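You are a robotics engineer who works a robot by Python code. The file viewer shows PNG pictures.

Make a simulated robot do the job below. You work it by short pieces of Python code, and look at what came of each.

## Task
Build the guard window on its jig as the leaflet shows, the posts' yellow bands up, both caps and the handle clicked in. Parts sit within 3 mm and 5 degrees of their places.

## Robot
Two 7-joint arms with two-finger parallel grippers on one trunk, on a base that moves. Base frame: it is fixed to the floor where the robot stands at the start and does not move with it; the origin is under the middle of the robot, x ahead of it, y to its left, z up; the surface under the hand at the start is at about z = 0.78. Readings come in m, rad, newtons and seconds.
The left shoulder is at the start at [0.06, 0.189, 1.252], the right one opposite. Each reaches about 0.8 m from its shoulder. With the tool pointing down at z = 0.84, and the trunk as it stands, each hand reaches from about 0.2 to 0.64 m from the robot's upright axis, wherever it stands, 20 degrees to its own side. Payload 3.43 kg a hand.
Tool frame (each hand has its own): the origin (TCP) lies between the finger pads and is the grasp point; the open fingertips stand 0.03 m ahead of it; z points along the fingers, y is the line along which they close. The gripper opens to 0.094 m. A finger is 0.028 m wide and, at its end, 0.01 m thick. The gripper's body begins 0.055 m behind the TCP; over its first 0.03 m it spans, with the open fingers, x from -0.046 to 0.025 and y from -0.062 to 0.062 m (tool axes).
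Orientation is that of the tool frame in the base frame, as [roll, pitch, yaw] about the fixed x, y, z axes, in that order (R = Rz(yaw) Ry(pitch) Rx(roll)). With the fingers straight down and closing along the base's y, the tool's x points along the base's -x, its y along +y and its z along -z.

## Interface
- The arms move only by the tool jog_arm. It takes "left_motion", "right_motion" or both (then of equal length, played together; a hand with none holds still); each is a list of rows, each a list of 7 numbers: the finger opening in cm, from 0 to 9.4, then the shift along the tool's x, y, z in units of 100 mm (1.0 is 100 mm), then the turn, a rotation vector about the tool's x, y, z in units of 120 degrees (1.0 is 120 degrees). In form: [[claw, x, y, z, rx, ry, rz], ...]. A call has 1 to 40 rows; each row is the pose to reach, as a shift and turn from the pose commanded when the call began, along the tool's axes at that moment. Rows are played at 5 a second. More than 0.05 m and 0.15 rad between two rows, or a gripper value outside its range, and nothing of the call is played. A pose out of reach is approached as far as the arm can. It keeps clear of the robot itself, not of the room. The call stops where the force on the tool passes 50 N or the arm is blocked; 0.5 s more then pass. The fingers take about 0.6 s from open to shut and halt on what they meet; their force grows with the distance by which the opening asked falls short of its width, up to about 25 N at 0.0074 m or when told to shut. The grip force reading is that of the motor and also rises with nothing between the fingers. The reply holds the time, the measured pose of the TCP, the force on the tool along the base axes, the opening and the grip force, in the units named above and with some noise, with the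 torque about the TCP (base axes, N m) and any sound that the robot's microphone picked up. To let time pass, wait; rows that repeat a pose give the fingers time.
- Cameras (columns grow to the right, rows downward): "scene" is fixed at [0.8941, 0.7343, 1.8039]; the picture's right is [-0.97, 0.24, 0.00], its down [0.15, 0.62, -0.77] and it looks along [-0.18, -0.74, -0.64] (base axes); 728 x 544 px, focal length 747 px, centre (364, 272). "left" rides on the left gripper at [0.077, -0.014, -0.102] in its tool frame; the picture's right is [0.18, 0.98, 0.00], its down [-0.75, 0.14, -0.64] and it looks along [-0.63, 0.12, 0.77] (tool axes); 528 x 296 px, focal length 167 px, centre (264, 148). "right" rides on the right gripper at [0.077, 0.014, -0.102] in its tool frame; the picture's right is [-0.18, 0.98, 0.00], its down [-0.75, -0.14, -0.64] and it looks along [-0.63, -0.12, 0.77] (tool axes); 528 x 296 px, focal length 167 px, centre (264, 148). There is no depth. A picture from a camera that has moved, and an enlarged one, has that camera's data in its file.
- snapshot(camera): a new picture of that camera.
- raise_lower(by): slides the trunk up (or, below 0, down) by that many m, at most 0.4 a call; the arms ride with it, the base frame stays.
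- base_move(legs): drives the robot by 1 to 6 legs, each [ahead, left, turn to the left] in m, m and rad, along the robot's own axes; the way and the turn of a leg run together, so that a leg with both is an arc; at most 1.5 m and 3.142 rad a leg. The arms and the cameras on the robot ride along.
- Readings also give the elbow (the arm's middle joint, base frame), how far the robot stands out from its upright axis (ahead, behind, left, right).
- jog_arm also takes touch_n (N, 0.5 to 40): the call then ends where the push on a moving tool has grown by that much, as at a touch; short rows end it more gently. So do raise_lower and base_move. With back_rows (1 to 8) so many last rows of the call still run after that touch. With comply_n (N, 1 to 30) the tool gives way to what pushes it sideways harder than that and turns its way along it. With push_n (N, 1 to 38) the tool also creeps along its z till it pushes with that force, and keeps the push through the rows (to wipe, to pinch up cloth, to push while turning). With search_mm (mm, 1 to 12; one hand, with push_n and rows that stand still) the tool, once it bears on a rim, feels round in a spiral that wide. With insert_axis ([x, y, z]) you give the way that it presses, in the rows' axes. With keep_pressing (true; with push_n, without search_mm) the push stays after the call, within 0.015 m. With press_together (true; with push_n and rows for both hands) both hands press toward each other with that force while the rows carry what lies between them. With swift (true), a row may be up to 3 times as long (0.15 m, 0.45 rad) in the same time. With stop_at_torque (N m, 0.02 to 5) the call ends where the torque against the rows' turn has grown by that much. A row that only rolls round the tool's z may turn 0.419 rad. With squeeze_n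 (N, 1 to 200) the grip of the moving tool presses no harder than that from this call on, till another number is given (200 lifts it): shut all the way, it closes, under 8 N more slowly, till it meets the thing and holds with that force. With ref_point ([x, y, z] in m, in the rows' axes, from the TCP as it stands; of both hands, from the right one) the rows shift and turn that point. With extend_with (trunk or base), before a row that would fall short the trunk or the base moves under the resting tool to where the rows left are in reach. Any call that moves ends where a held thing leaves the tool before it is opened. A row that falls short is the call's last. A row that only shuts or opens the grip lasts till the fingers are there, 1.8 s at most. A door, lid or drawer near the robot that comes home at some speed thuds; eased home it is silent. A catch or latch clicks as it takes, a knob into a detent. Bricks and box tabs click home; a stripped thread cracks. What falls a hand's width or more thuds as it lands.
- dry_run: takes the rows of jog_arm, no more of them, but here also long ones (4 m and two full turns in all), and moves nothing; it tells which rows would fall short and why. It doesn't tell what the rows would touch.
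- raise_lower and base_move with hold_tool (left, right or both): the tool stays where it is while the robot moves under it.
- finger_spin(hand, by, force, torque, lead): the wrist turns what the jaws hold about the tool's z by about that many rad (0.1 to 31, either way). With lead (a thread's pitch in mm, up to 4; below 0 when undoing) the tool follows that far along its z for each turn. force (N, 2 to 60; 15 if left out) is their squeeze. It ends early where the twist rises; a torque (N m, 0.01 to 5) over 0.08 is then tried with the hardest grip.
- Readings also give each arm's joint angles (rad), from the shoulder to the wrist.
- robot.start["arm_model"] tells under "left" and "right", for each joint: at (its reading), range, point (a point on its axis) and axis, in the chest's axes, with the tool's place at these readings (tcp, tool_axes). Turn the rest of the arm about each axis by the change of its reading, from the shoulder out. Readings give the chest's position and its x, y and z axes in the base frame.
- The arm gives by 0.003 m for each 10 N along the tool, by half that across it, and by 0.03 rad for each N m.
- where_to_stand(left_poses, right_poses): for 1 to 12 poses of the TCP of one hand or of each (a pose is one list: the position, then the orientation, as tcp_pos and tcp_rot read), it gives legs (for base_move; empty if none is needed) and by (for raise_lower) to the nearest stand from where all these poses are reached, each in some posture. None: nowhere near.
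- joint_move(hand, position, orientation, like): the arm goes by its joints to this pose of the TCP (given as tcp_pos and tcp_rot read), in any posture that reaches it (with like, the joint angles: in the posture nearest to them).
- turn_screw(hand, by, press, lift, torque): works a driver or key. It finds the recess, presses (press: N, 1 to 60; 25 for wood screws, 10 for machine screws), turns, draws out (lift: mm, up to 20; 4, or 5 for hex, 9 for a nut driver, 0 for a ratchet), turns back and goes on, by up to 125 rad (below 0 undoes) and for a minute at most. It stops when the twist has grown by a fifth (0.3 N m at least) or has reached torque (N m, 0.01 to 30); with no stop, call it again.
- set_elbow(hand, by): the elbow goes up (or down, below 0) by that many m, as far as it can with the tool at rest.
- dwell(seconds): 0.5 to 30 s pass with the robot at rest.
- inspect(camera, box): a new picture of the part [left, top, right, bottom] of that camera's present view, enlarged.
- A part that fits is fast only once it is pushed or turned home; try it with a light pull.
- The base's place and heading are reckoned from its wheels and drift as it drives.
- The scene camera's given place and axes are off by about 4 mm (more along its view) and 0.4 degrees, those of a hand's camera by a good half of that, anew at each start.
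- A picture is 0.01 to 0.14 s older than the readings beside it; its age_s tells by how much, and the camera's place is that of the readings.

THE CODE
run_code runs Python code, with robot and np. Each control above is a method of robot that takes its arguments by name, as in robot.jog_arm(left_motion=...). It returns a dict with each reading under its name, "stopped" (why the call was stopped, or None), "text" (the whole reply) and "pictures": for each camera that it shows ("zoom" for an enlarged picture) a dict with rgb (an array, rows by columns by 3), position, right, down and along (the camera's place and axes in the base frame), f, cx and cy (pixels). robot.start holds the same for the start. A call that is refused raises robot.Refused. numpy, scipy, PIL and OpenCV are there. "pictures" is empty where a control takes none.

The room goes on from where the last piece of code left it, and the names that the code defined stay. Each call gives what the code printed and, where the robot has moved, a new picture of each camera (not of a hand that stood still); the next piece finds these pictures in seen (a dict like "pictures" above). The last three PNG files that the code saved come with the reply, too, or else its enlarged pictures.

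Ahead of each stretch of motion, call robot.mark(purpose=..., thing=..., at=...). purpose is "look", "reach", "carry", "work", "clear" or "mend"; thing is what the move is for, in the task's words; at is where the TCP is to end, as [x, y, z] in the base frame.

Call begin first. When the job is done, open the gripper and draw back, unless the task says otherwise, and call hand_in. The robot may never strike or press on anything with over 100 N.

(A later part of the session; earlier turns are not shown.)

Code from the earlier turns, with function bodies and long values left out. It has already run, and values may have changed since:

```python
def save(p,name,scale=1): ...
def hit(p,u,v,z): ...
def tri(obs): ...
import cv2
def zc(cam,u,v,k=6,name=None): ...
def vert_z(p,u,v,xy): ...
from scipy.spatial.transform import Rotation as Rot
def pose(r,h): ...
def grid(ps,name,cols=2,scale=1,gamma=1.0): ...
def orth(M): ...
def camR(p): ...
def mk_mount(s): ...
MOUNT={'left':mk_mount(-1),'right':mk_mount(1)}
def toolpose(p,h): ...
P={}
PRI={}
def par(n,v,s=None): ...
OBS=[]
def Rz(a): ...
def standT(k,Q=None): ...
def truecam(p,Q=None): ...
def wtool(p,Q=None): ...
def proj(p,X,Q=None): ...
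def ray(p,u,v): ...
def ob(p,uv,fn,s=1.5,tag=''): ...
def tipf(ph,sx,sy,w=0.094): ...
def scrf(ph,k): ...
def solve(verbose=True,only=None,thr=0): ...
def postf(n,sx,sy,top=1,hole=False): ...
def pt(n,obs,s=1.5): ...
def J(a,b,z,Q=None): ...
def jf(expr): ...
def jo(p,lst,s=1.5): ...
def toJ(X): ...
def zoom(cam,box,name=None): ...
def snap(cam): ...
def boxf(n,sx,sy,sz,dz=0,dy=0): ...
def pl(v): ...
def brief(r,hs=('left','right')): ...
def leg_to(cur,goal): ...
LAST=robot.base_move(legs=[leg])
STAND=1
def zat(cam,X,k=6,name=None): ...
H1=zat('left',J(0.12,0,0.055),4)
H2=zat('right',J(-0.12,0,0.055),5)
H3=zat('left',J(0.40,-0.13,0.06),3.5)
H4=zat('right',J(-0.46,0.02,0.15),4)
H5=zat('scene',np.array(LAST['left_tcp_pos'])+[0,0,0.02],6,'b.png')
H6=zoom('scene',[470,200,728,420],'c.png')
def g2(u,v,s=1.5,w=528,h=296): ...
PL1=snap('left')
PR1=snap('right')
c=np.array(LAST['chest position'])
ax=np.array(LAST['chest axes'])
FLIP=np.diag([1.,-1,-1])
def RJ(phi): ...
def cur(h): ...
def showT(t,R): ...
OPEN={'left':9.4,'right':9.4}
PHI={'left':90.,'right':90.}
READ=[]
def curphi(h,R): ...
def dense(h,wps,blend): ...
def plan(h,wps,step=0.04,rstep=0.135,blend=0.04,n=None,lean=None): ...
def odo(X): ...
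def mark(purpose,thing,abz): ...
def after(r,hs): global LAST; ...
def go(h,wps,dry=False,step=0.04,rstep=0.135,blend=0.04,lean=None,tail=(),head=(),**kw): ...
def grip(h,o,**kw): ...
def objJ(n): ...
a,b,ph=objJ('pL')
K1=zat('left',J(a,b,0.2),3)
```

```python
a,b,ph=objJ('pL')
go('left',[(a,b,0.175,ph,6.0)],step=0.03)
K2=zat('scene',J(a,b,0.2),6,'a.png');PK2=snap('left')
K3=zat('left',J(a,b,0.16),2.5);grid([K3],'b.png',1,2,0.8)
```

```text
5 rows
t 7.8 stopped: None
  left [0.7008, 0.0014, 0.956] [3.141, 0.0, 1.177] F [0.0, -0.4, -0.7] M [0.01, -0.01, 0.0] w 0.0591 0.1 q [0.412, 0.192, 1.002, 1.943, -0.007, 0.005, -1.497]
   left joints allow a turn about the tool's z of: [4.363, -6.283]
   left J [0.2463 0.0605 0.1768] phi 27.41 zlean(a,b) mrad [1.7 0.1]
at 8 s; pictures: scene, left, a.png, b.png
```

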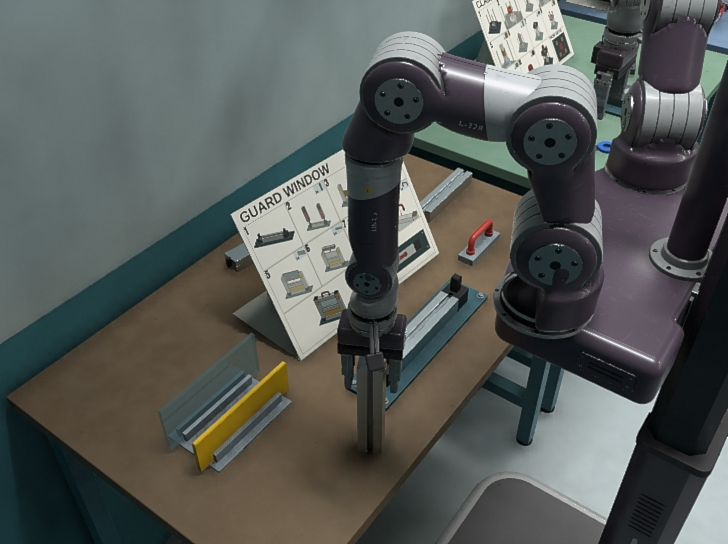

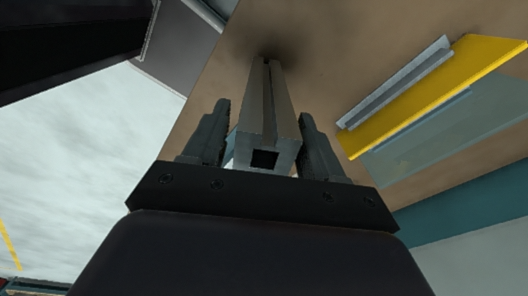

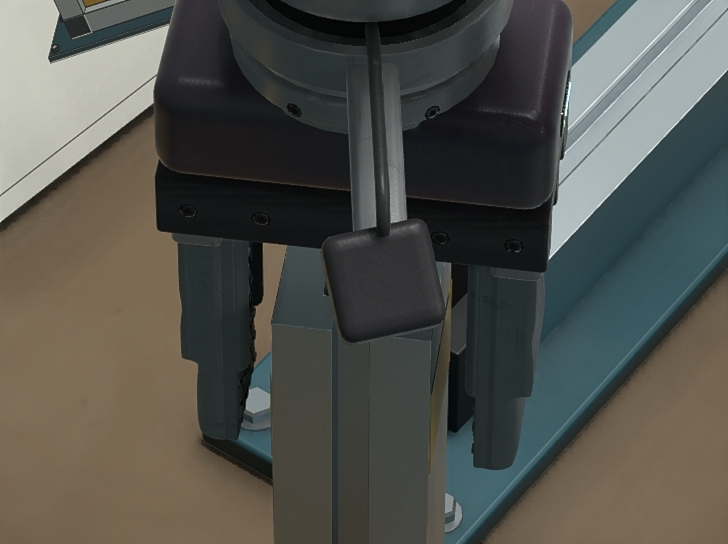

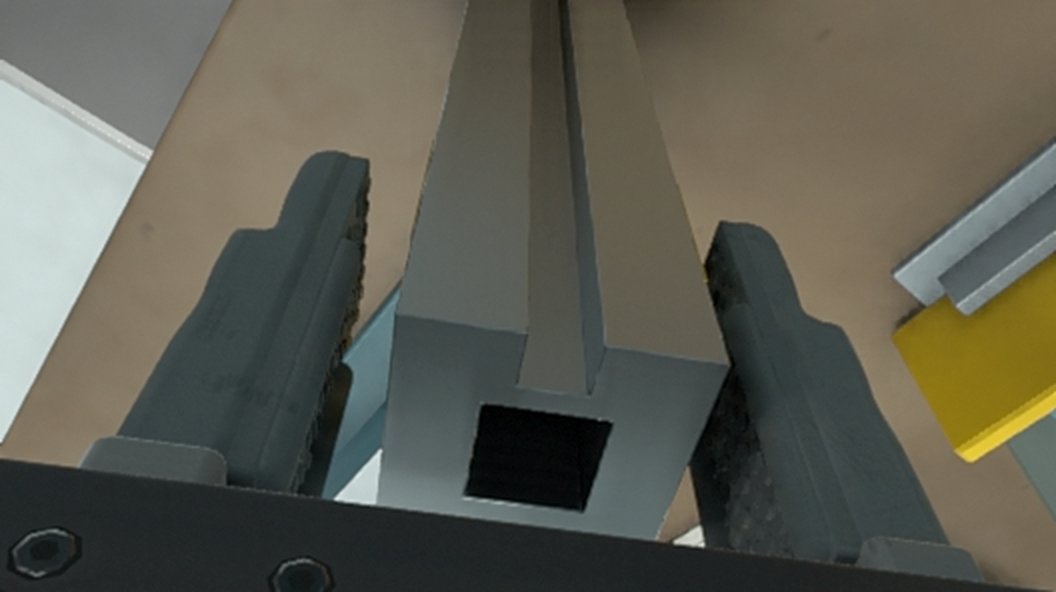

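```python
POSEID={}
def pid(p):
    if '_id' not in p:
        key=(p['cam'],tuple(np.round(p['position'],5)),tuple(np.round(p['right'],5)))
        p['_id']='e%d'%POSEID.setdefault(key,len(POSEID))
    return p['_id']
def wtool(p,Q=None):
    Q=Q or P
    C=Q.get('_c')
    if C is not None and ('t',pid(p)) in C: return C[('t',pid(p))]
    if '_T' not in p: p['_T']=toolpose(p,p['cam'])
    t,R=p['_T']; e=Q.get(pid(p))
    if e is not None: t=t+e[:3];R=cv2.Rodrigues(e[3:].copy())[0]@R
    Rs,ts=standT(p['stand'],Q); out=(Rs@t+ts,Rs@R)
    if C is not None: C[('t',pid(p))]=out
    return out
def truecam(p,Q=None):
    Q=Q or P; d=Q[p['cam']]; C=Q.get('_c')
    if C is not None and ('c',pid(p)) in C: return C[('c',pid(p))]
    if p['cam']=='scene':
        if '_R' not in p: p['_R']=camR(p)
        R=p['_R'];o=np.array(p['position'])
    else:
        t,Rt=wtool(p,Q);tm,Rm=MOUNT[p['cam']];o=t+Rt@tm;R=Rt@Rm
    out=(o+R@d[:3],R@cv2.Rodrigues(d[3:].copy())[0])
    if C is not None: C[('c',pid(p))]=out
    return out
def useid(p):
    if p['cam']!='scene' and pid(p) not in P: par(pid(p),np.zeros(6),[.0006]*3+[.0015]*3)
def solve(verbose=True,only=None,thr=2,show=None):
    for o in OBS: useid(o[0])
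    names=[n for n in P if only is None or n in only]; sz=[P[n].size for n in names]; idx=np.cumsum([0]+sz)
    def un(x): return {n:x[idx[i]:idx[i+1]] for i,n in enumerate(names)}
    def res(x):
        Q=dict(P);Q.update(un(x));Q['_c']={}; r=[((proj(p,fn(Q),Q)-uv)/s).ravel() for p,uv,fn,s,_ in OBS]
        r+=[(Q[n]-PRI[n][0])/PRI[n][1] for n in names if PRI[n][1] is not None]
        return np.concatenate(r)
    x=np.concatenate([P[n] for n in names])
    for it in range(3):
        r0=res(x);Jm=np.array([(res(x+1e-6*e)-r0)/1e-6 for e in np.eye(len(x))]).T
        dx=np.zeros(len(x))
        for k in range(8):
            w=np.ones(len(r0)) if k==0 else (1+((r0+Jm@dx)/2)**2)**-0.25
            dx=np.linalg.lstsq(Jm*w[:,None],-r0*w,rcond=None)[0]
        x=x+dx
        if abs(dx).max()<2e-3: break
    P.update({k:v.copy() for k,v in un(x).items()})
    sd=np.sqrt(np.diag(np.linalg.pinv((Jm*w[:,None]).T@(Jm*w[:,None]))))
    if verbose:
        for i,n in enumerate(names):
            if show is None or n in show: print(n,P[n],'+-',sd[idx[i]:idx[i+1]])
        print([(t,np.round(proj(p,fn(P))-uv,1).tolist()) for p,uv,fn,s_,t in OBS if np.abs(proj(p,fn(P))-uv).max()>thr*s_])
for uv,s in [((396,314),(1,1)),((729,365),(1,-1))]: ob(K3,g2(*uv,2),postf('pL',*s),0.8,'K3')
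for uv,s in [((481,404),(1,1)),((613,422),(1,-1)),((585,511),(-1,-1)),((463,495),(-1,1))]: ob(K3,g2(*uv,2),postf('pL',*s,hole=True),0.8,'K3h')
for uv,k_ in [((187,212),2),((260,218),1),((440,238),-1),((513,246),-2)]: ob(K2,uv,scrf(PK2,k_),1.5,'scr2')
ob(K3,g2(370,160,2),tipf(PK2,1,-1,0.0591),0.8,'tip3');ob(K3,g2(720,221,2),tipf(PK2,1,1,0.0591),0.8,'tip3')
ob(K1,g2(256,217,2),tipf(K1,1,-1,0.0751),0.8,'tip1');ob(K1,g2(785,310,2),tipf(K1,1,1,0.0751),0.8,'tip1');ob(K1,g2(728,459,2),tipf(K1,-1,1,0.0751),0.8,'tip1')
import time;t0=time.time();solve(thr=1.3);print(time.time()-t0)
t,R=cur('left');print(R.T@(postf('pL',0,0)(P)-t),showT(t,R),objJ('pL'))
```

```text
scene [-0.0001  0.0037 -0.0044 -0.0083  0.0022  0.004 ] +- [0.0015 0.0014 0.0018 0.001  0.001  0.0009]
left [-0.0003  0.0011  0.0007  0.0032 -0.0012 -0.0007] +- [0.0001 0.0004 0.0005 0.0012 0.001  0.0008]
right [-0.0017  0.0007 -0.0004 -0.0047  0.0011  0.0028] +- [0.0001 0.0004 0.0005 0.0013 0.001  0.0008]
tip [0.0137 0.03   0.0008] +- [0.0001 0.0005 0.0001]
scr [ 0.0242  0.0216  0.0394 -0.0638] +- [0.0002 0.0001 0.0002 0.0006]
zt [0.7804] +- [0.0009]
post [0.0197 0.1989 0.0084] +- [0.0001 0.0005 0.0001]
pR [ 0.1824 -0.4808  0.8469] +- [0.0006 0.0006 0.0046]
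pL [0.7007 0.0018 1.1796] +- [0.0007 0.0007 0.0034]
h1 [ 0.4004 -0.4159  0.7951] +- [0.0009 0.0009 0.0012]
h2 [ 0.3789 -0.3887  0.7941] +- [0.0009 0.0009 0.0012]
h3 [ 0.2857 -0.465   0.7954] +- [0.0008 0.0009 0.0013]
boltRF [ 0.3993 -0.2861  0.794 ] +- [0.0006 0.0006 0.0008]
jig [ 0.55   -0.204   0.6931] +- [0.0006 0.0006 0.0015]
jd [0.12   0.0096 0.0438 0.0078 0.0329 0.1    0.0196 0.0052] +- [0.0002 0.0005 0.0005 0.0001 0.0002 0.0002 0.0001 0.0003]
yel [ 0.8993 -0.0769  0.6922] +- [0.001  0.001  0.0024]
yeld [0.1069 0.0039 0.0686 0.0051] +- [0.0002 0.0003 0.0006 0.0007]
gla [ 0.944  -0.1321  0.6892] +- [0.001  0.0014 0.0028]
glad [0.1071 0.004  0.096  0.004 ] +- [0.0003 0.0003 0.0006 0.001 ]
mid [ 0.3565 -0.6392  0.7167] +- [0.0007 0.0008 0.003 ]
midd [0.0985 0.0196 0.0287 0.    ] +- [0.0004 0.0003 0.0005 0.0001]
st1 [-0.0009 -0.0005 -0.0009] +- [0.0008 0.0007 0.0014]
e0 [ 0.0004  0.0002  0.0001  0.0001 -0.0007 -0.0007] +- [0.0005 0.0005 0.0004 0.0011 0.0012 0.0012]
e1 [-0.0004 -0.0003 -0.0001 -0.0007  0.0008 -0.0006] +- [0.0005 0.0005 0.0005 0.0011 0.0014 0.0013]
e2 [-0.0008 -0.     -0.0001 -0.0002  0.0006  0.0002] +- [0.0004 0.0004 0.0004 0.0013 0.0011 0.0013]
e3 [-0.0001 -0.     -0.      0.0002  0.0007  0.0002] +- [0.0005 0.0005 0.0005 0.0012 0.0012 0.0012]
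e4 [ 0.0013 -0.      0.0003 -0.0007 -0.0004  0.0004] +- [0.0004 0.0004 0.0005 0.0013 0.0014 0.0014]
e5 [-0.0001  0.0001 -0.0001 -0.0003  0.0005  0.0003] +- [0.0004 0.0004 0.0004 0.0014 0.0014 0.0014]
[('', [0.3, -2.2]), ('L+w,w,hp', [-0.5, 2.2]), ('rl,w,ht', [-1.8, -2.8]), ('rl,w,hp', [-2.0, -0.1]), ('', [-0.1, 2.0])]
0.7130348682403564
[ 0.001   0.0001 -0.023 ] J [0.2465 0.0616 0.176 ] phi 27.64 zlean(a,b) mrad [1.1 0.3] (np.float64(0.2473835616462229), np.float64(0.06200545622855606), np.float64(27.874490445115068))
at 8 s; pictures: none, as the robot has not moved
```

```python
r=grip('left',0)
assert 0.034<r['left_width']<0.042
mark('carry','left post',(0.121,0,0.22))
go('left',[(0.24,0.058,0.27,75),(0.15,0.012,0.275,150),(0.121,0,0.265,180)],blend=0.05)
M1=zat('left',J(0.115,0,0.07),6);M2=zat('scene',J(0.12,0,0.09),6);M3=zat('left',J(0.115,0,0.288),3.5);M4=zat('scene',J(0.12,0,0.26),6)
grid([M1,M3],'a.png',1,2,0.6);grid([M2],'b.png',1,1.5,0.6);save(M4,'c.png')
```

```text
t 8.7 stopped: None
  left [0.7009, 0.0014, 0.956] [3.139, 0.0, 1.177] F [-0.8, -0.3, 1.3] M [-0.07, 0.02, -0.02] w 0.0441 25.2 q [0.412, 0.19, 1.002, 1.941, -0.01, 0.003, -1.494]
   left joints allow a turn about the tool's z of: [4.363, -6.283]
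   left J [0.2467 0.0614 0.1761] phi 27.61 zlean(a,b) mrad [ 2.4 -1.2]
Traceback (most recent call last):
  File "code24", line 3, in <module>
    assert 0.034<r['left_width']<0.042
           ^^^^^^^^^^^^^^^^^^^^^^^^^^^
AssertionError
at 9 s; pictures: scene, left
```

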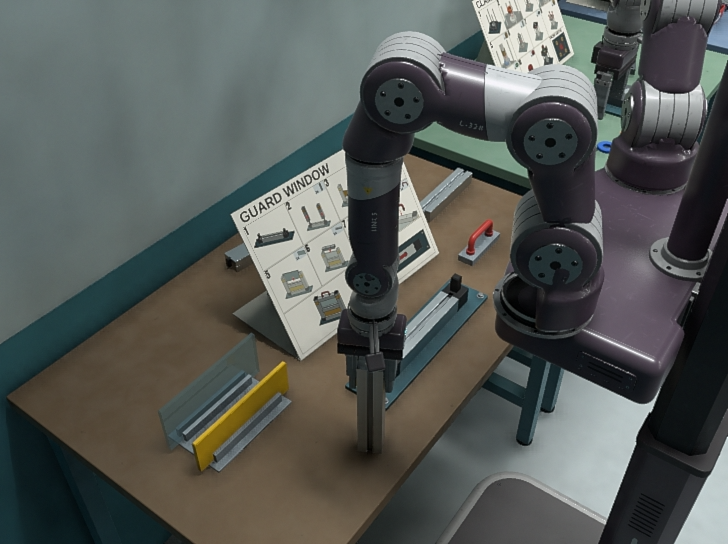

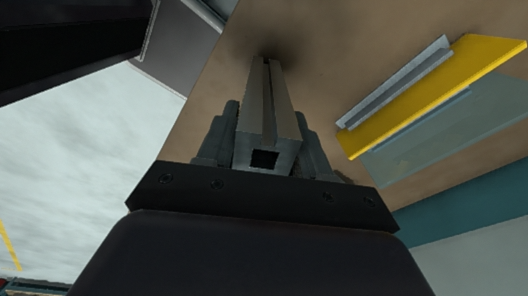

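```python
N1=zoom('left',[190,90,278,180]);N2=zoom('left',[260,100,348,190]);N3=zat('scene',J(a,b,0.18),6)
grid([N1,N2],'a.png',1,2,0.5);grid([N3],'b.png',1,1.5,0.5)
```

```text
at 9 s; pictures: a.png, b.png
```

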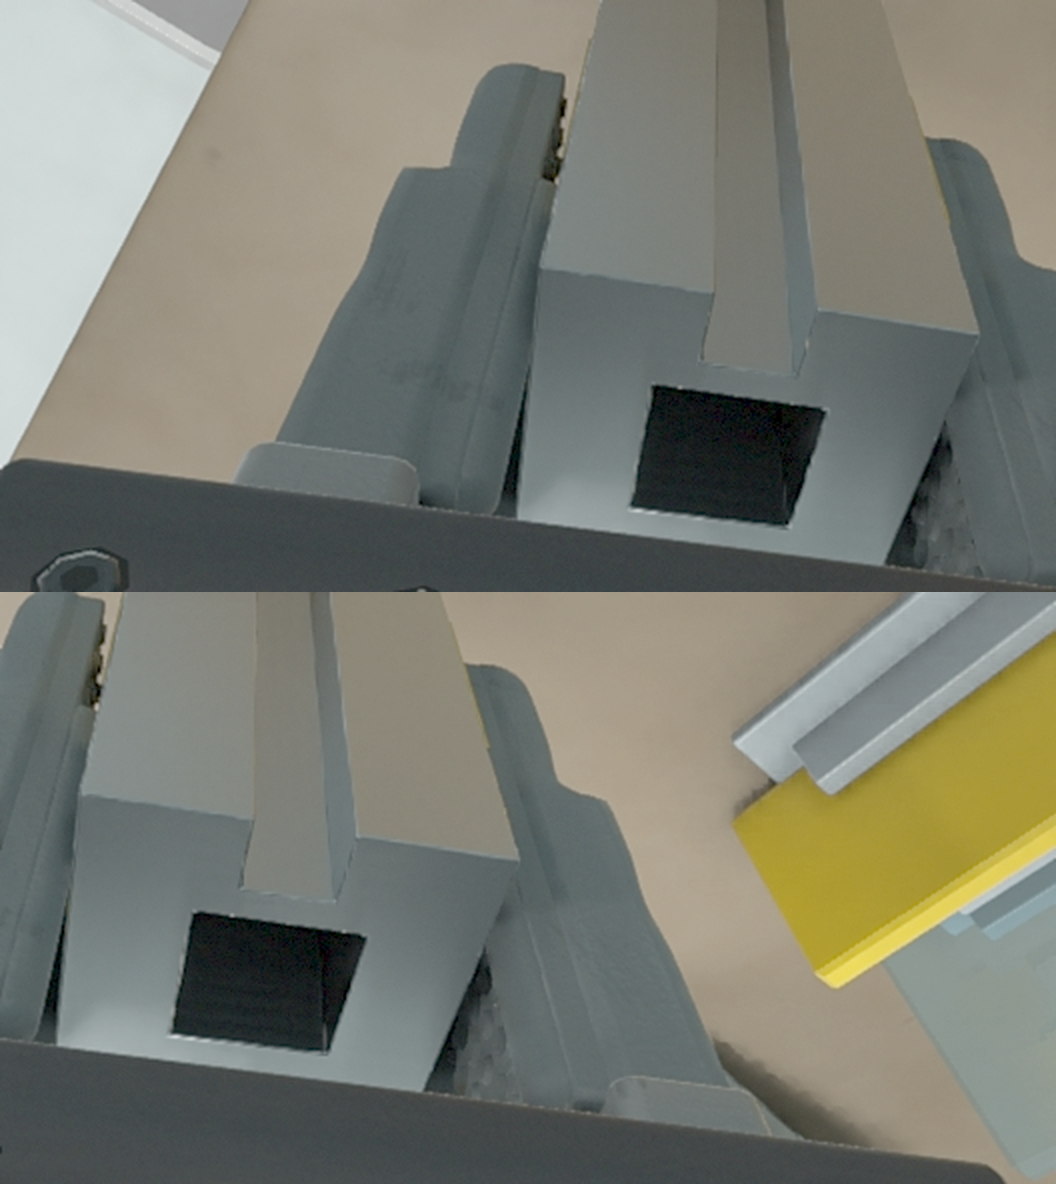

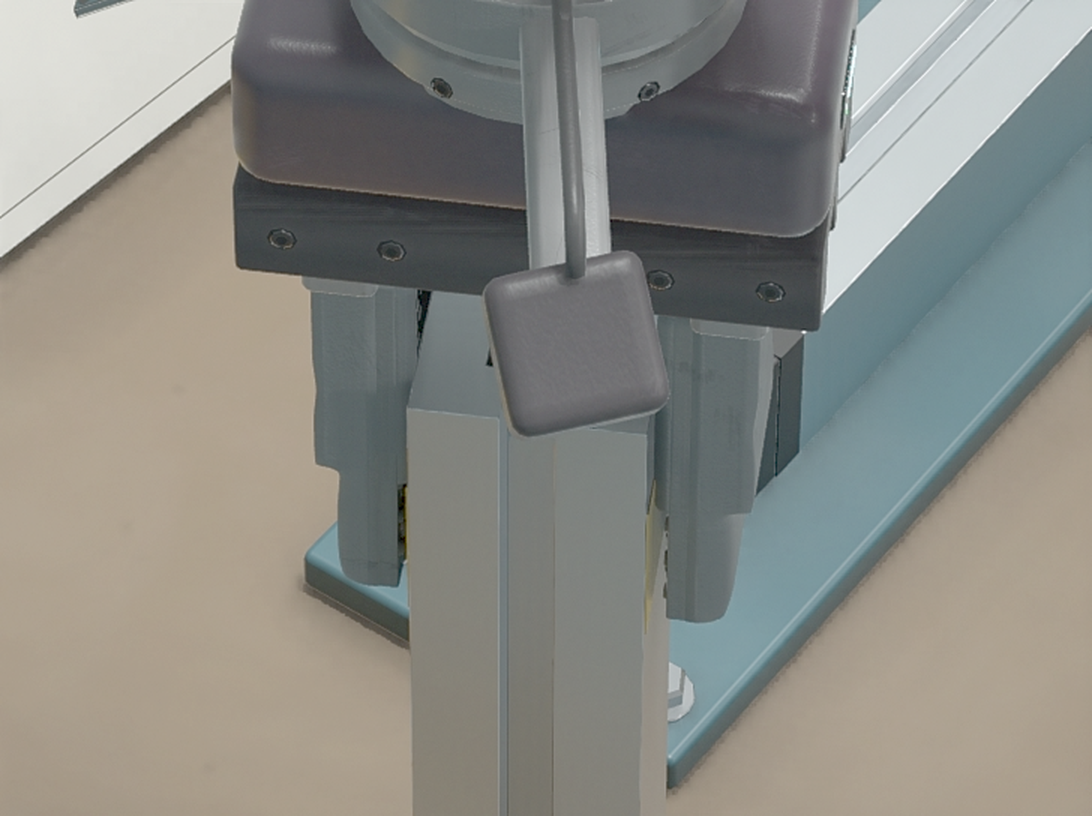

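```python
mark('carry','left post',(0.121,0,0.22))
go('left',[(0.24,0.058,0.27,75),(0.15,0.012,0.275,150),(0.121,0,0.265,180)],blend=0.05)
M1=zat('left',J(0.115,0,0.07),6);M2=zat('scene',J(0.12,0,0.09),6);M3=zat('left',J(0.115,0,0.288),3.5);M4=zat('scene',J(0.12,0,0.26),6)
grid([M1,M3],'a.png',1,2,0.6);grid([M2],'b.png',1,1.5,0.6);save(M4,'c.png')
```

```text
22 rows
t 13.6 stopped: None
  left [0.6456, -0.1281, 1.0451] [-3.138, -0.004, -2.447] F [-0.4, -0.2, -3.9] M [0.01, -0.01, 0.0] w 0.0441 25.4 q [-0.124, 0.134, 0.642, 2.061, 0.017, 0.298, 1.677]
   left joints allow a turn about the tool's z of: [4.712, -1.222]
   left J [ 0.122  -0.0022  0.2655] phi -179.87 zlean(a,b) mrad [-3.8 -3.6]
at 14 s; pictures: scene, left, a.png, b.png, c.png
```

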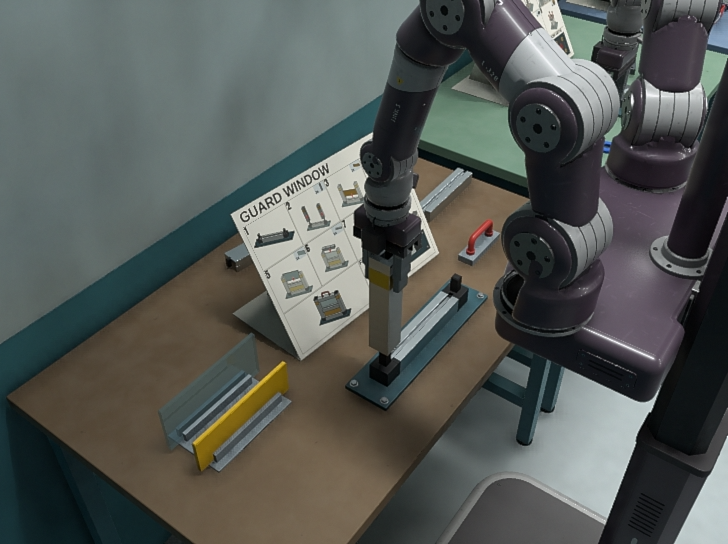

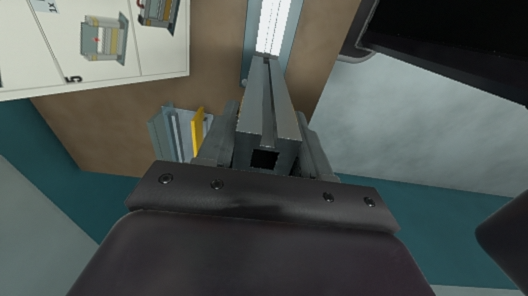

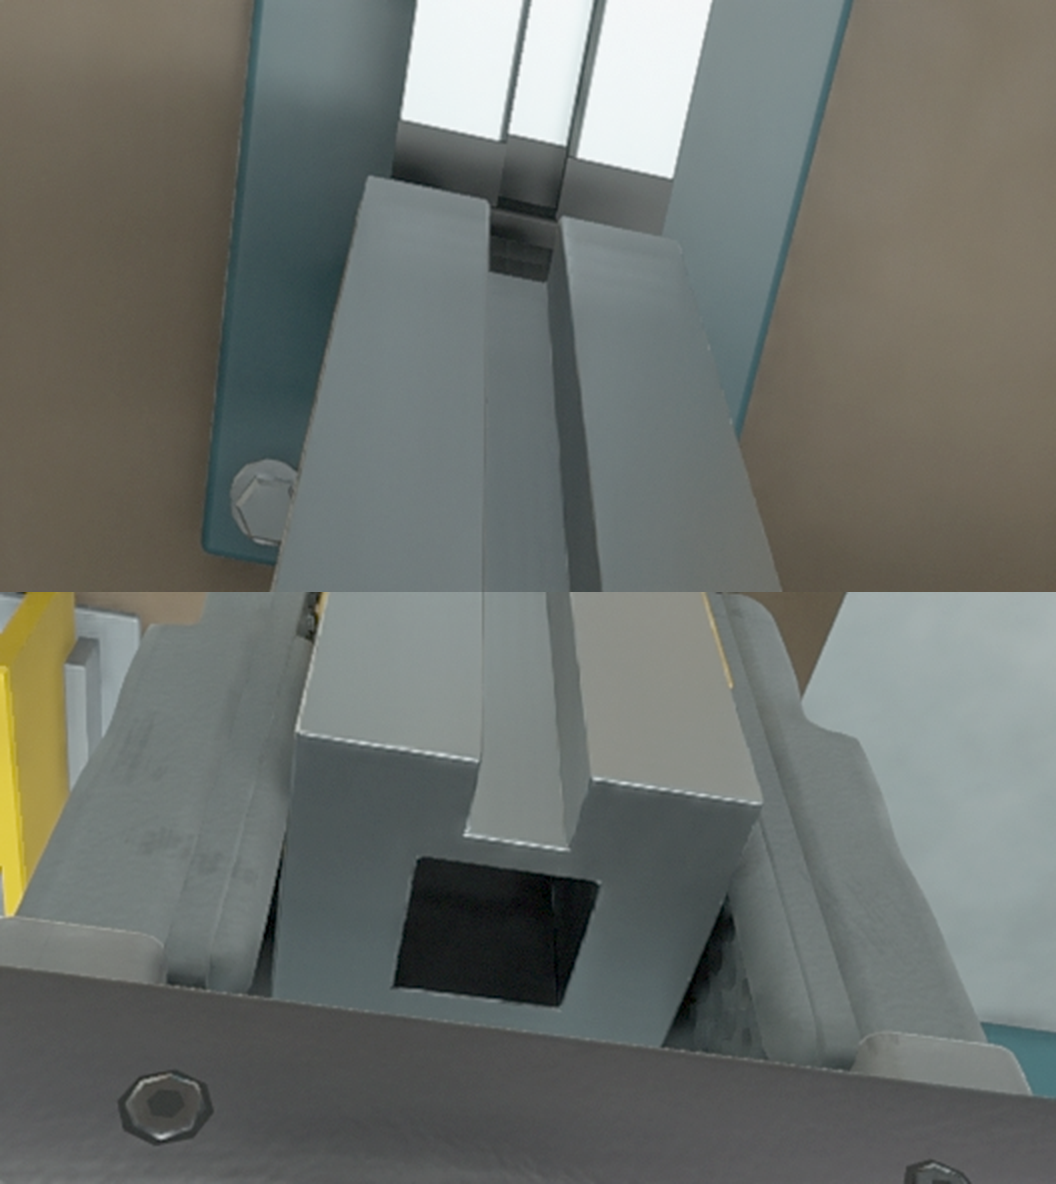

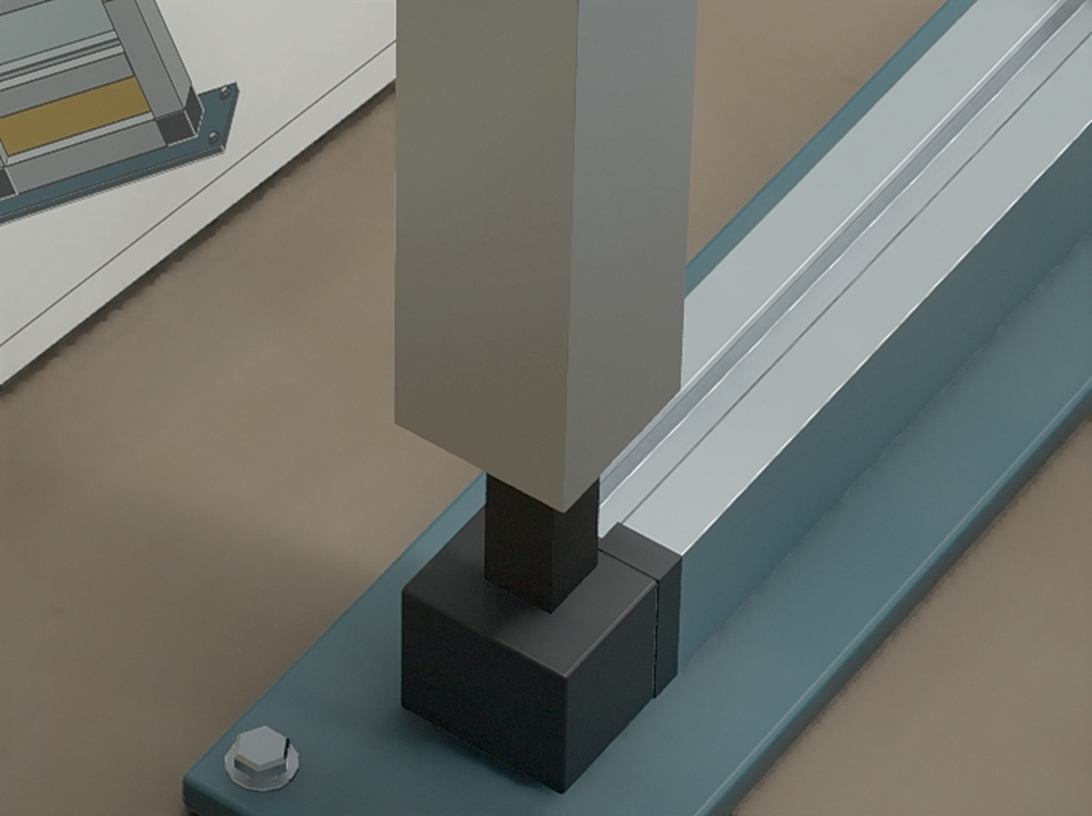

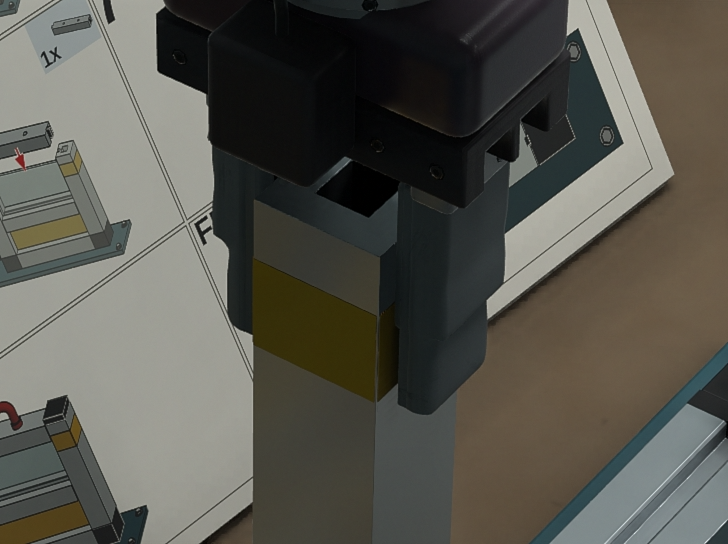

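```python
def freef(n,expr):
    code=compile(expr,'e','eval')
    def f(Q):
        w,H,h=Q['post']; a=Q[n]; loc=np.array(eval(code,dict(w=w,H=H,h=h,Q=Q)),float)
        return J(*(a[:3]+cv2.Rodrigues(a[3:].copy())[0]@loc),Q)
    return f
def fo(p,n,lst,sc,s=1):
    for uv,e in lst: ob(p,g2(*uv,sc) if p['cam']!='scene' else g2(*uv,sc,728,544),freef(n,e),s,n+e)
def jo2(p,lst,sc,s=1):
    jo(p,[(g2(*uv,sc) if p['cam']!='scene' else g2(*uv,sc,728,544),e) for uv,e in lst],s)
par('f1',[0.12,0,0.089,0,0,0],[.01,.01,.01,.03,.03,.03])
fo(M1,'f1',[((369,176),'-w,-w,0'),((680,243),'-w,w,0')],2)
jo2(M1,[((400,120),'rl,-w,ht'),((672,180),'rl,w,ht')],2)
fo(M3,'f1',[((298,733),'-w,-w,H'),((762,803),'-w,w,H'),((418,857),'-h,-h,H'),((601,881),'-h,h,H'),((559,1007),'h,h,H'),((393,988),'h,-h,H')],2)
fo(M2,'f1',[((395,423),'w,-w,0'),((564,512),'w,w,0'),((681,389),'-w,w,0')],1.5)
jo2(M2,[((402,592),'L+w,-w,ht'),((566,678),'L+w,w,ht'),((682,556),'rl,w,ht'),((485,578),'L+pw,-pw,ht'),((551,613),'L+pw,pw,ht'),((598,565),'L-pw,pw,ht')],1.5)
fo(M4,'f1',[((254,200),'w,-w,H'),((380,258),'w,w,H')],1)
solve(thr=1.5,show=['f1','jig','jd','post','left','st1',pid(M1)]);print(showT(*cur('left')))
```

```text
left [-0.0004  0.0011  0.0006  0.0037 -0.0007 -0.0006] +- [0.0001 0.0004 0.0005 0.0011 0.0009 0.0008]
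post [0.0197 0.1991 0.0084] +- [0.0001 0.0005 0.    ]
jig [ 0.5501 -0.2039  0.6931] +- [0.0006 0.0006 0.0014]
jd [0.12   0.01   0.0441 0.0078 0.0329 0.1001 0.0197 0.0052] +- [0.0002 0.0005 0.0004 0.0001 0.0002 0.0002 0.0001 0.0003]
st1 [-0.0012 -0.0005 -0.0011] +- [0.0008 0.0006 0.0014]
f1 [ 0.1191 -0.0022  0.0889 -0.0041  0.0058  0.003 ] +- [0.0003 0.0002 0.0005 0.0013 0.0015 0.0037]
e8 [-0.0009 -0.0001 -0.0003  0.0002  0.0014  0.0001] +- [0.0004 0.0004 0.0005 0.0013 0.0012 0.0015]
[('L+w,w,hp', [-0.7, 2.6]), ('rl,w,ht', [-1.7, -2.5]), ('L+w,-w,ht', [0.0, -2.4])]
J [ 0.1208 -0.0016  0.2654] phi -179.88 zlean(a,b) mrad [-4.7 -2.6]
at 14 s; pictures: none, as the robot has not moved
```

```python
def rel(h,steps,about=None,opens=None,**kw):
    # steps: list of (da,db,dh[,ra,rb,rz]) in the jig's axes, from where the hand stands; turns are about the jig point 'about'
    t0,R0=cur(h);RJg=Rz(P['jig'][2]);c=t0 if about is None else J(*about);rows=[]
    for i,s in enumerate(steps):
        s=np.r_[s,np.zeros(6-len(s))];rv=RJg@s[3:];dR=Rot.from_rotvec(rv).as_matrix()
        t=c+dR@(t0-c)+RJg@s[:3]
        rows.append([float(OPEN[h] if opens is None else opens[i]),*(R0.T@(t-t0)*10).tolist(),*(R0.T@rv/np.radians(120)).tolist()])
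    r=robot.jog_arm(**{h+'_motion':rows},**kw);OPEN[h]=rows[-1][0];after(r,[h]);return r
f=P['f1'];da,db=0.12-f[0],-f[1]
mark('carry','left post',(0.121,0,0.22))
r=rel('left',[(da,db,-z,*(-f[3:])) for z in (0.003,0.006,0.010,0.015,0.02,0.025,0.03,0.035,0.04,0.043,0.045,0.047,0.049)],about=f[:3],touch_n=10)
M5=zat('scene',J(0.12,0,0.07),6);M6=zat('scene',J(0.12,0,0.22),6);grid([M5,M6],'a.png',2,1,0.6)
```

```text
t 16.8 stopped: stopped in row 13 (left hand): the force on the tool changed by as much as was asked; the commanded pose now lies on the row's line, as far along as the tool got
  left [0.6455, -0.1261, 1.0008] [3.139, 0.001, -2.445] F [-0.2, -0.6, -3.8] M [-0.1, 0.06, 0.01] w 0.0441 25.3 q [-0.127, 0.251, 0.717, 2.0, -0.002, 0.173, 1.696]
   left joints allow a turn about the tool's z of: [4.712, -1.222] | stopped in row 13 (left hand): the force on the tool changed by as much as was asked; the commanded pose now lies on the row's line, as far along as the tool got
   left J [ 0.1226 -0.0006  0.2217] phi -179.88 zlean(a,b) mrad [0.8 2.8]
at 17 s; pictures: scene, left, a.png
```

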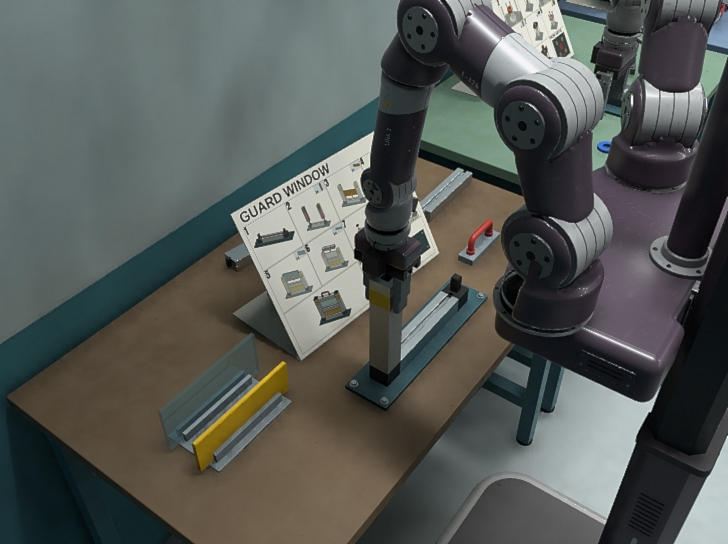

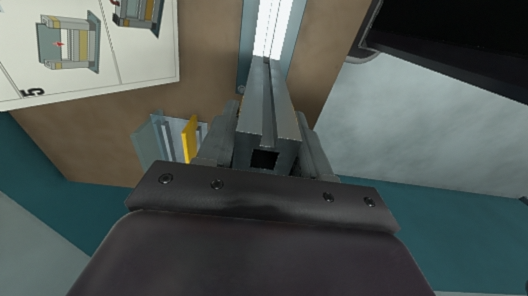

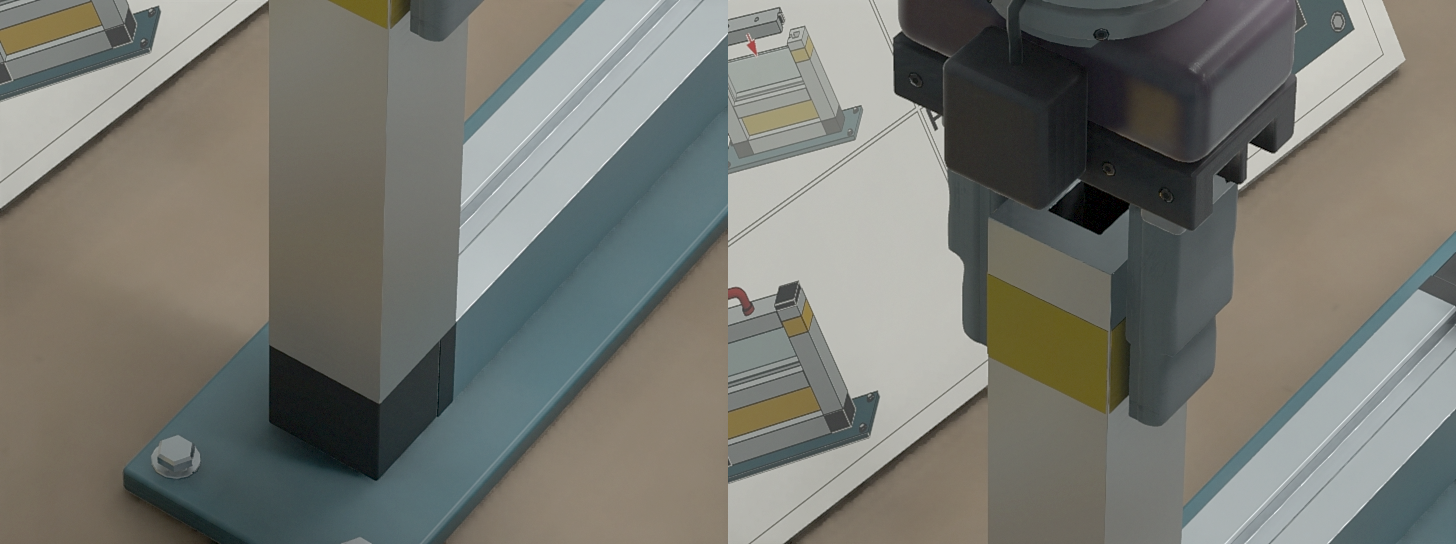

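```python
print(toJ(vert_z(M5,379,404,J(0.1397,0.0197,0)[:2])))
ya,yb,yp=objJ('yel');print(ya,yb,yp)
mark('clear','left post',(0.122,0,0.29))
go('left',[(0.1226,-0.0006,0.30,180,6.5),(0.24,-0.07,0.28,180,5.0),(ya,yb,0.135,180+yp,3.6)],head=(6.5,6.5),blend=[0.025,0.06])
a,b,ph=objJ('pR');print(a,b,ph)
mark('reach','right post',(a,b,0.175))
go('right',[(a,b,0.255,ph,7.5)])
K4=zat('right',J(a,b,0.2),3);K5=zat('left',J(ya,yb,0.07),1.7);grid([K4,K5],'a.png',1,2,0.8)
K6=zat('scene',J(0.12,0,0.15),5.5);grid([K6],'b.png',1,1.5,0.7)
```

```text
[0.1397 0.0197 0.0437]
0.349839874414365 -0.12540795132366023 -0.058415199990531595
14 rows
t 20.4 stopped: None
  left [0.9021, -0.0763, 0.9161] [3.139, 0.004, -2.45] F [0.2, 0.4, -0.2] M [-0.01, 0.0, -0.01] w 0.0364 0.0 q [0.454, 0.897, 0.482, 1.295, -0.005, 0.464, 1.115]
   left joints allow a turn about the tool's z of: [4.014, -1.745]
   left J [ 0.351  -0.1267  0.1359] phi 179.91 zlean(a,b) mrad [5.6 0.2]
-0.4599222820499205 0.021910301513324112 8.789661768757822
13 rows
t 24.0 stopped: None
  right [0.1795, -0.4795, 1.0357] [3.141, -0.003, 0.847] F [-0.3, 0.5, -0.3] M [-0.03, 0.0, -0.02] w 0.0758 0.1 q [0.789, 0.44, 0.374, 1.946, 0.009, 0.384, 0.627]
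   right joints allow a turn about the tool's z of: [2.269, -3.665]
   right J [-0.4627  0.0238  0.2554] phi 8.86 zlean(a,b) mrad [2.9 1.3]
at 24 s; pictures: scene, right, left, a.png, b.png
```

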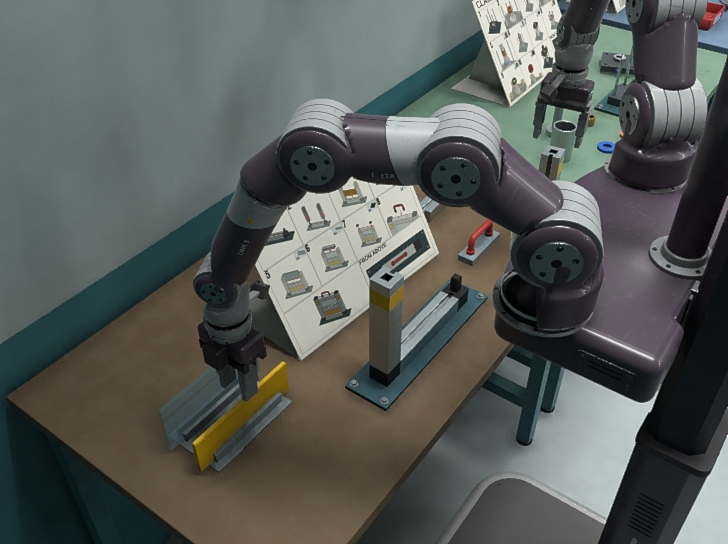

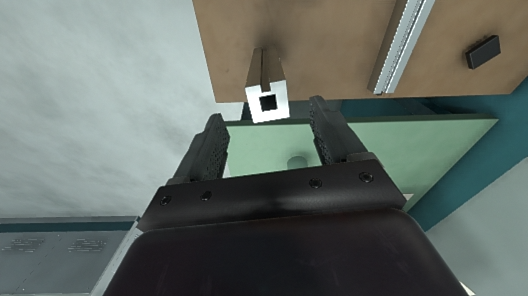

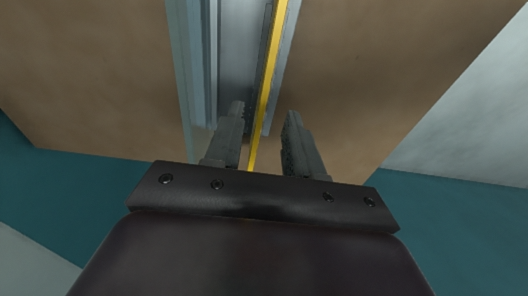

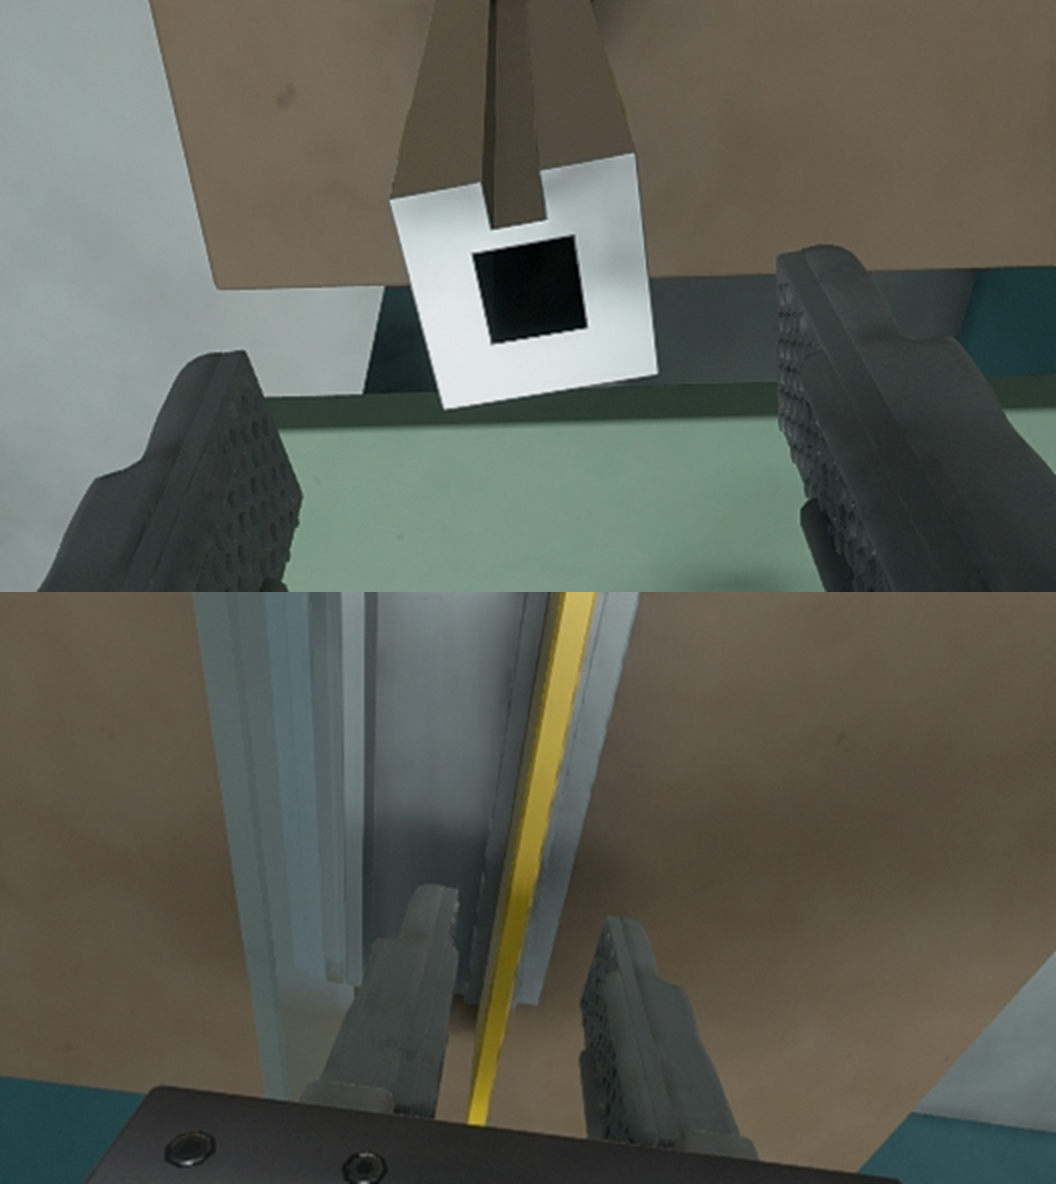

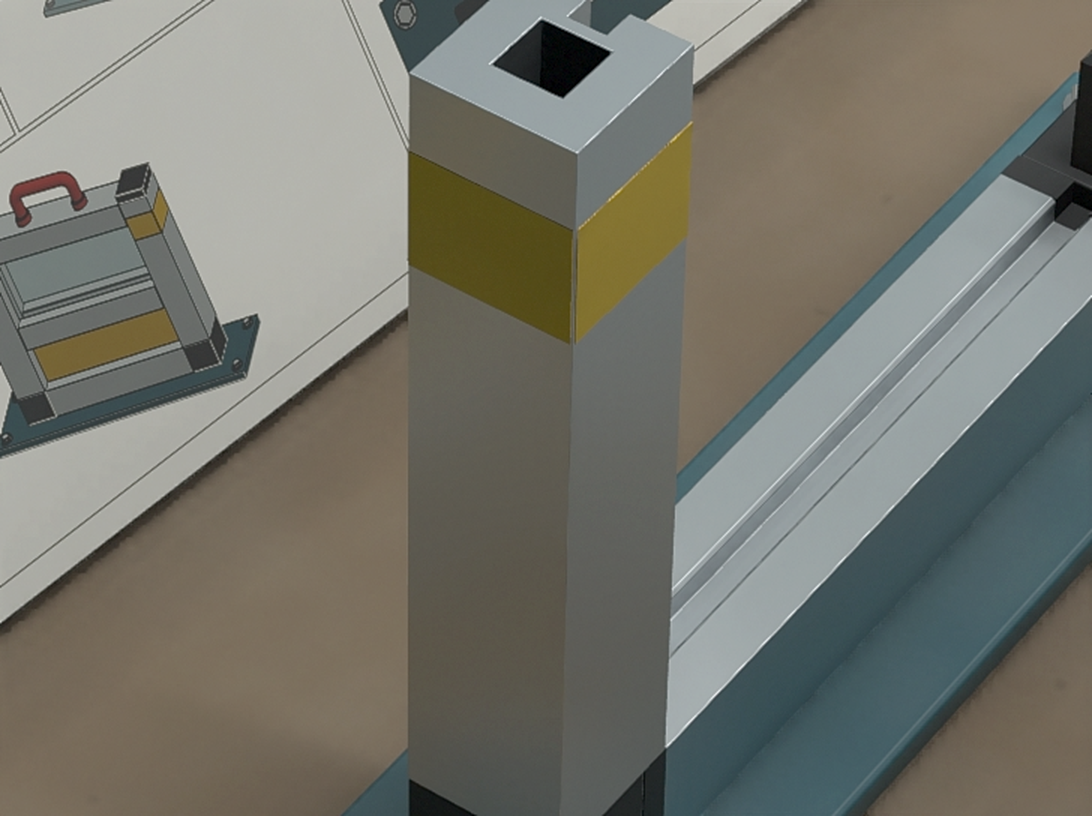

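```python
for uv,s in [((390,200),(1,1)),((635,152),(1,-1)),((658,374),(-1,-1)),((444,410),(-1,1))]: ob(K4,g2(*uv,2),postf('pR',*s),0.8,'K4')
for uv,s in [((472,253),(1,1)),((574,235),(1,-1)),((588,327),(-1,-1)),((491,345),(-1,1))]: ob(K4,g2(*uv,2),postf('pR',*s,hole=True),0.8,'K4h')
ob(K4,g2(243,350,2),tipf(K4,1,-1,0.0758),0.8,'tip4');ob(K4,g2(303,496,2),tipf(K4,-1,-1,0.0758),0.8,'tip4');ob(K4,g2(777,255,2),tipf(K4,1,1,0.0758),0.8,'tip4')
solve(thr=1.5,show=['pR','right','st1',pid(K4)])
print(objJ('pR'),showT(*cur('right')))
HT=P['jd'][2]+P['post'][1]
for uv in [(410,73),(578,153),(694,47)]: print(toJ(hit(K6,uv[0]/1.5,uv[1]/1.5,P['zt'][0]+HT)))
K7=zc('right',483,52,6);K8=zc('right',388,80,6);grid([K7,K8],'a.png',1,2,0.6)
```

```text
right [-0.0017  0.0008 -0.0004 -0.0047  0.0011  0.0028] +- [0.0001 0.0004 0.0005 0.0012 0.0009 0.0007]
pR [ 0.1824 -0.4808  0.8472] +- [0.0006 0.0006 0.0036]
st1 [-0.0013 -0.0003 -0.0014] +- [0.0007 0.0006 0.0013]
e12 [-0.0002  0.0001  0.0001  0.     -0.     -0.0001] +- [0.0005 0.0004 0.0005 0.0015 0.0015 0.0015]
[('L+w,w,hp', [-0.7, 2.6]), ('rl,w,ht', [-1.7, -2.6]), ('L+w,-w,ht', [0.0, -2.4])]
(np.float64(-0.4598784084869028), np.float64(0.021891921103235103), np.float64(8.822726151812514)) J [-0.4629  0.0243  0.2555] phi 8.83 zlean(a,b) mrad [3.  1.3]
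[ 0.1393 -0.0205  0.2433]
[0.1392 0.0189 0.2433]
[0.1006 0.0195 0.2433]
at 24 s; pictures: a.png
```

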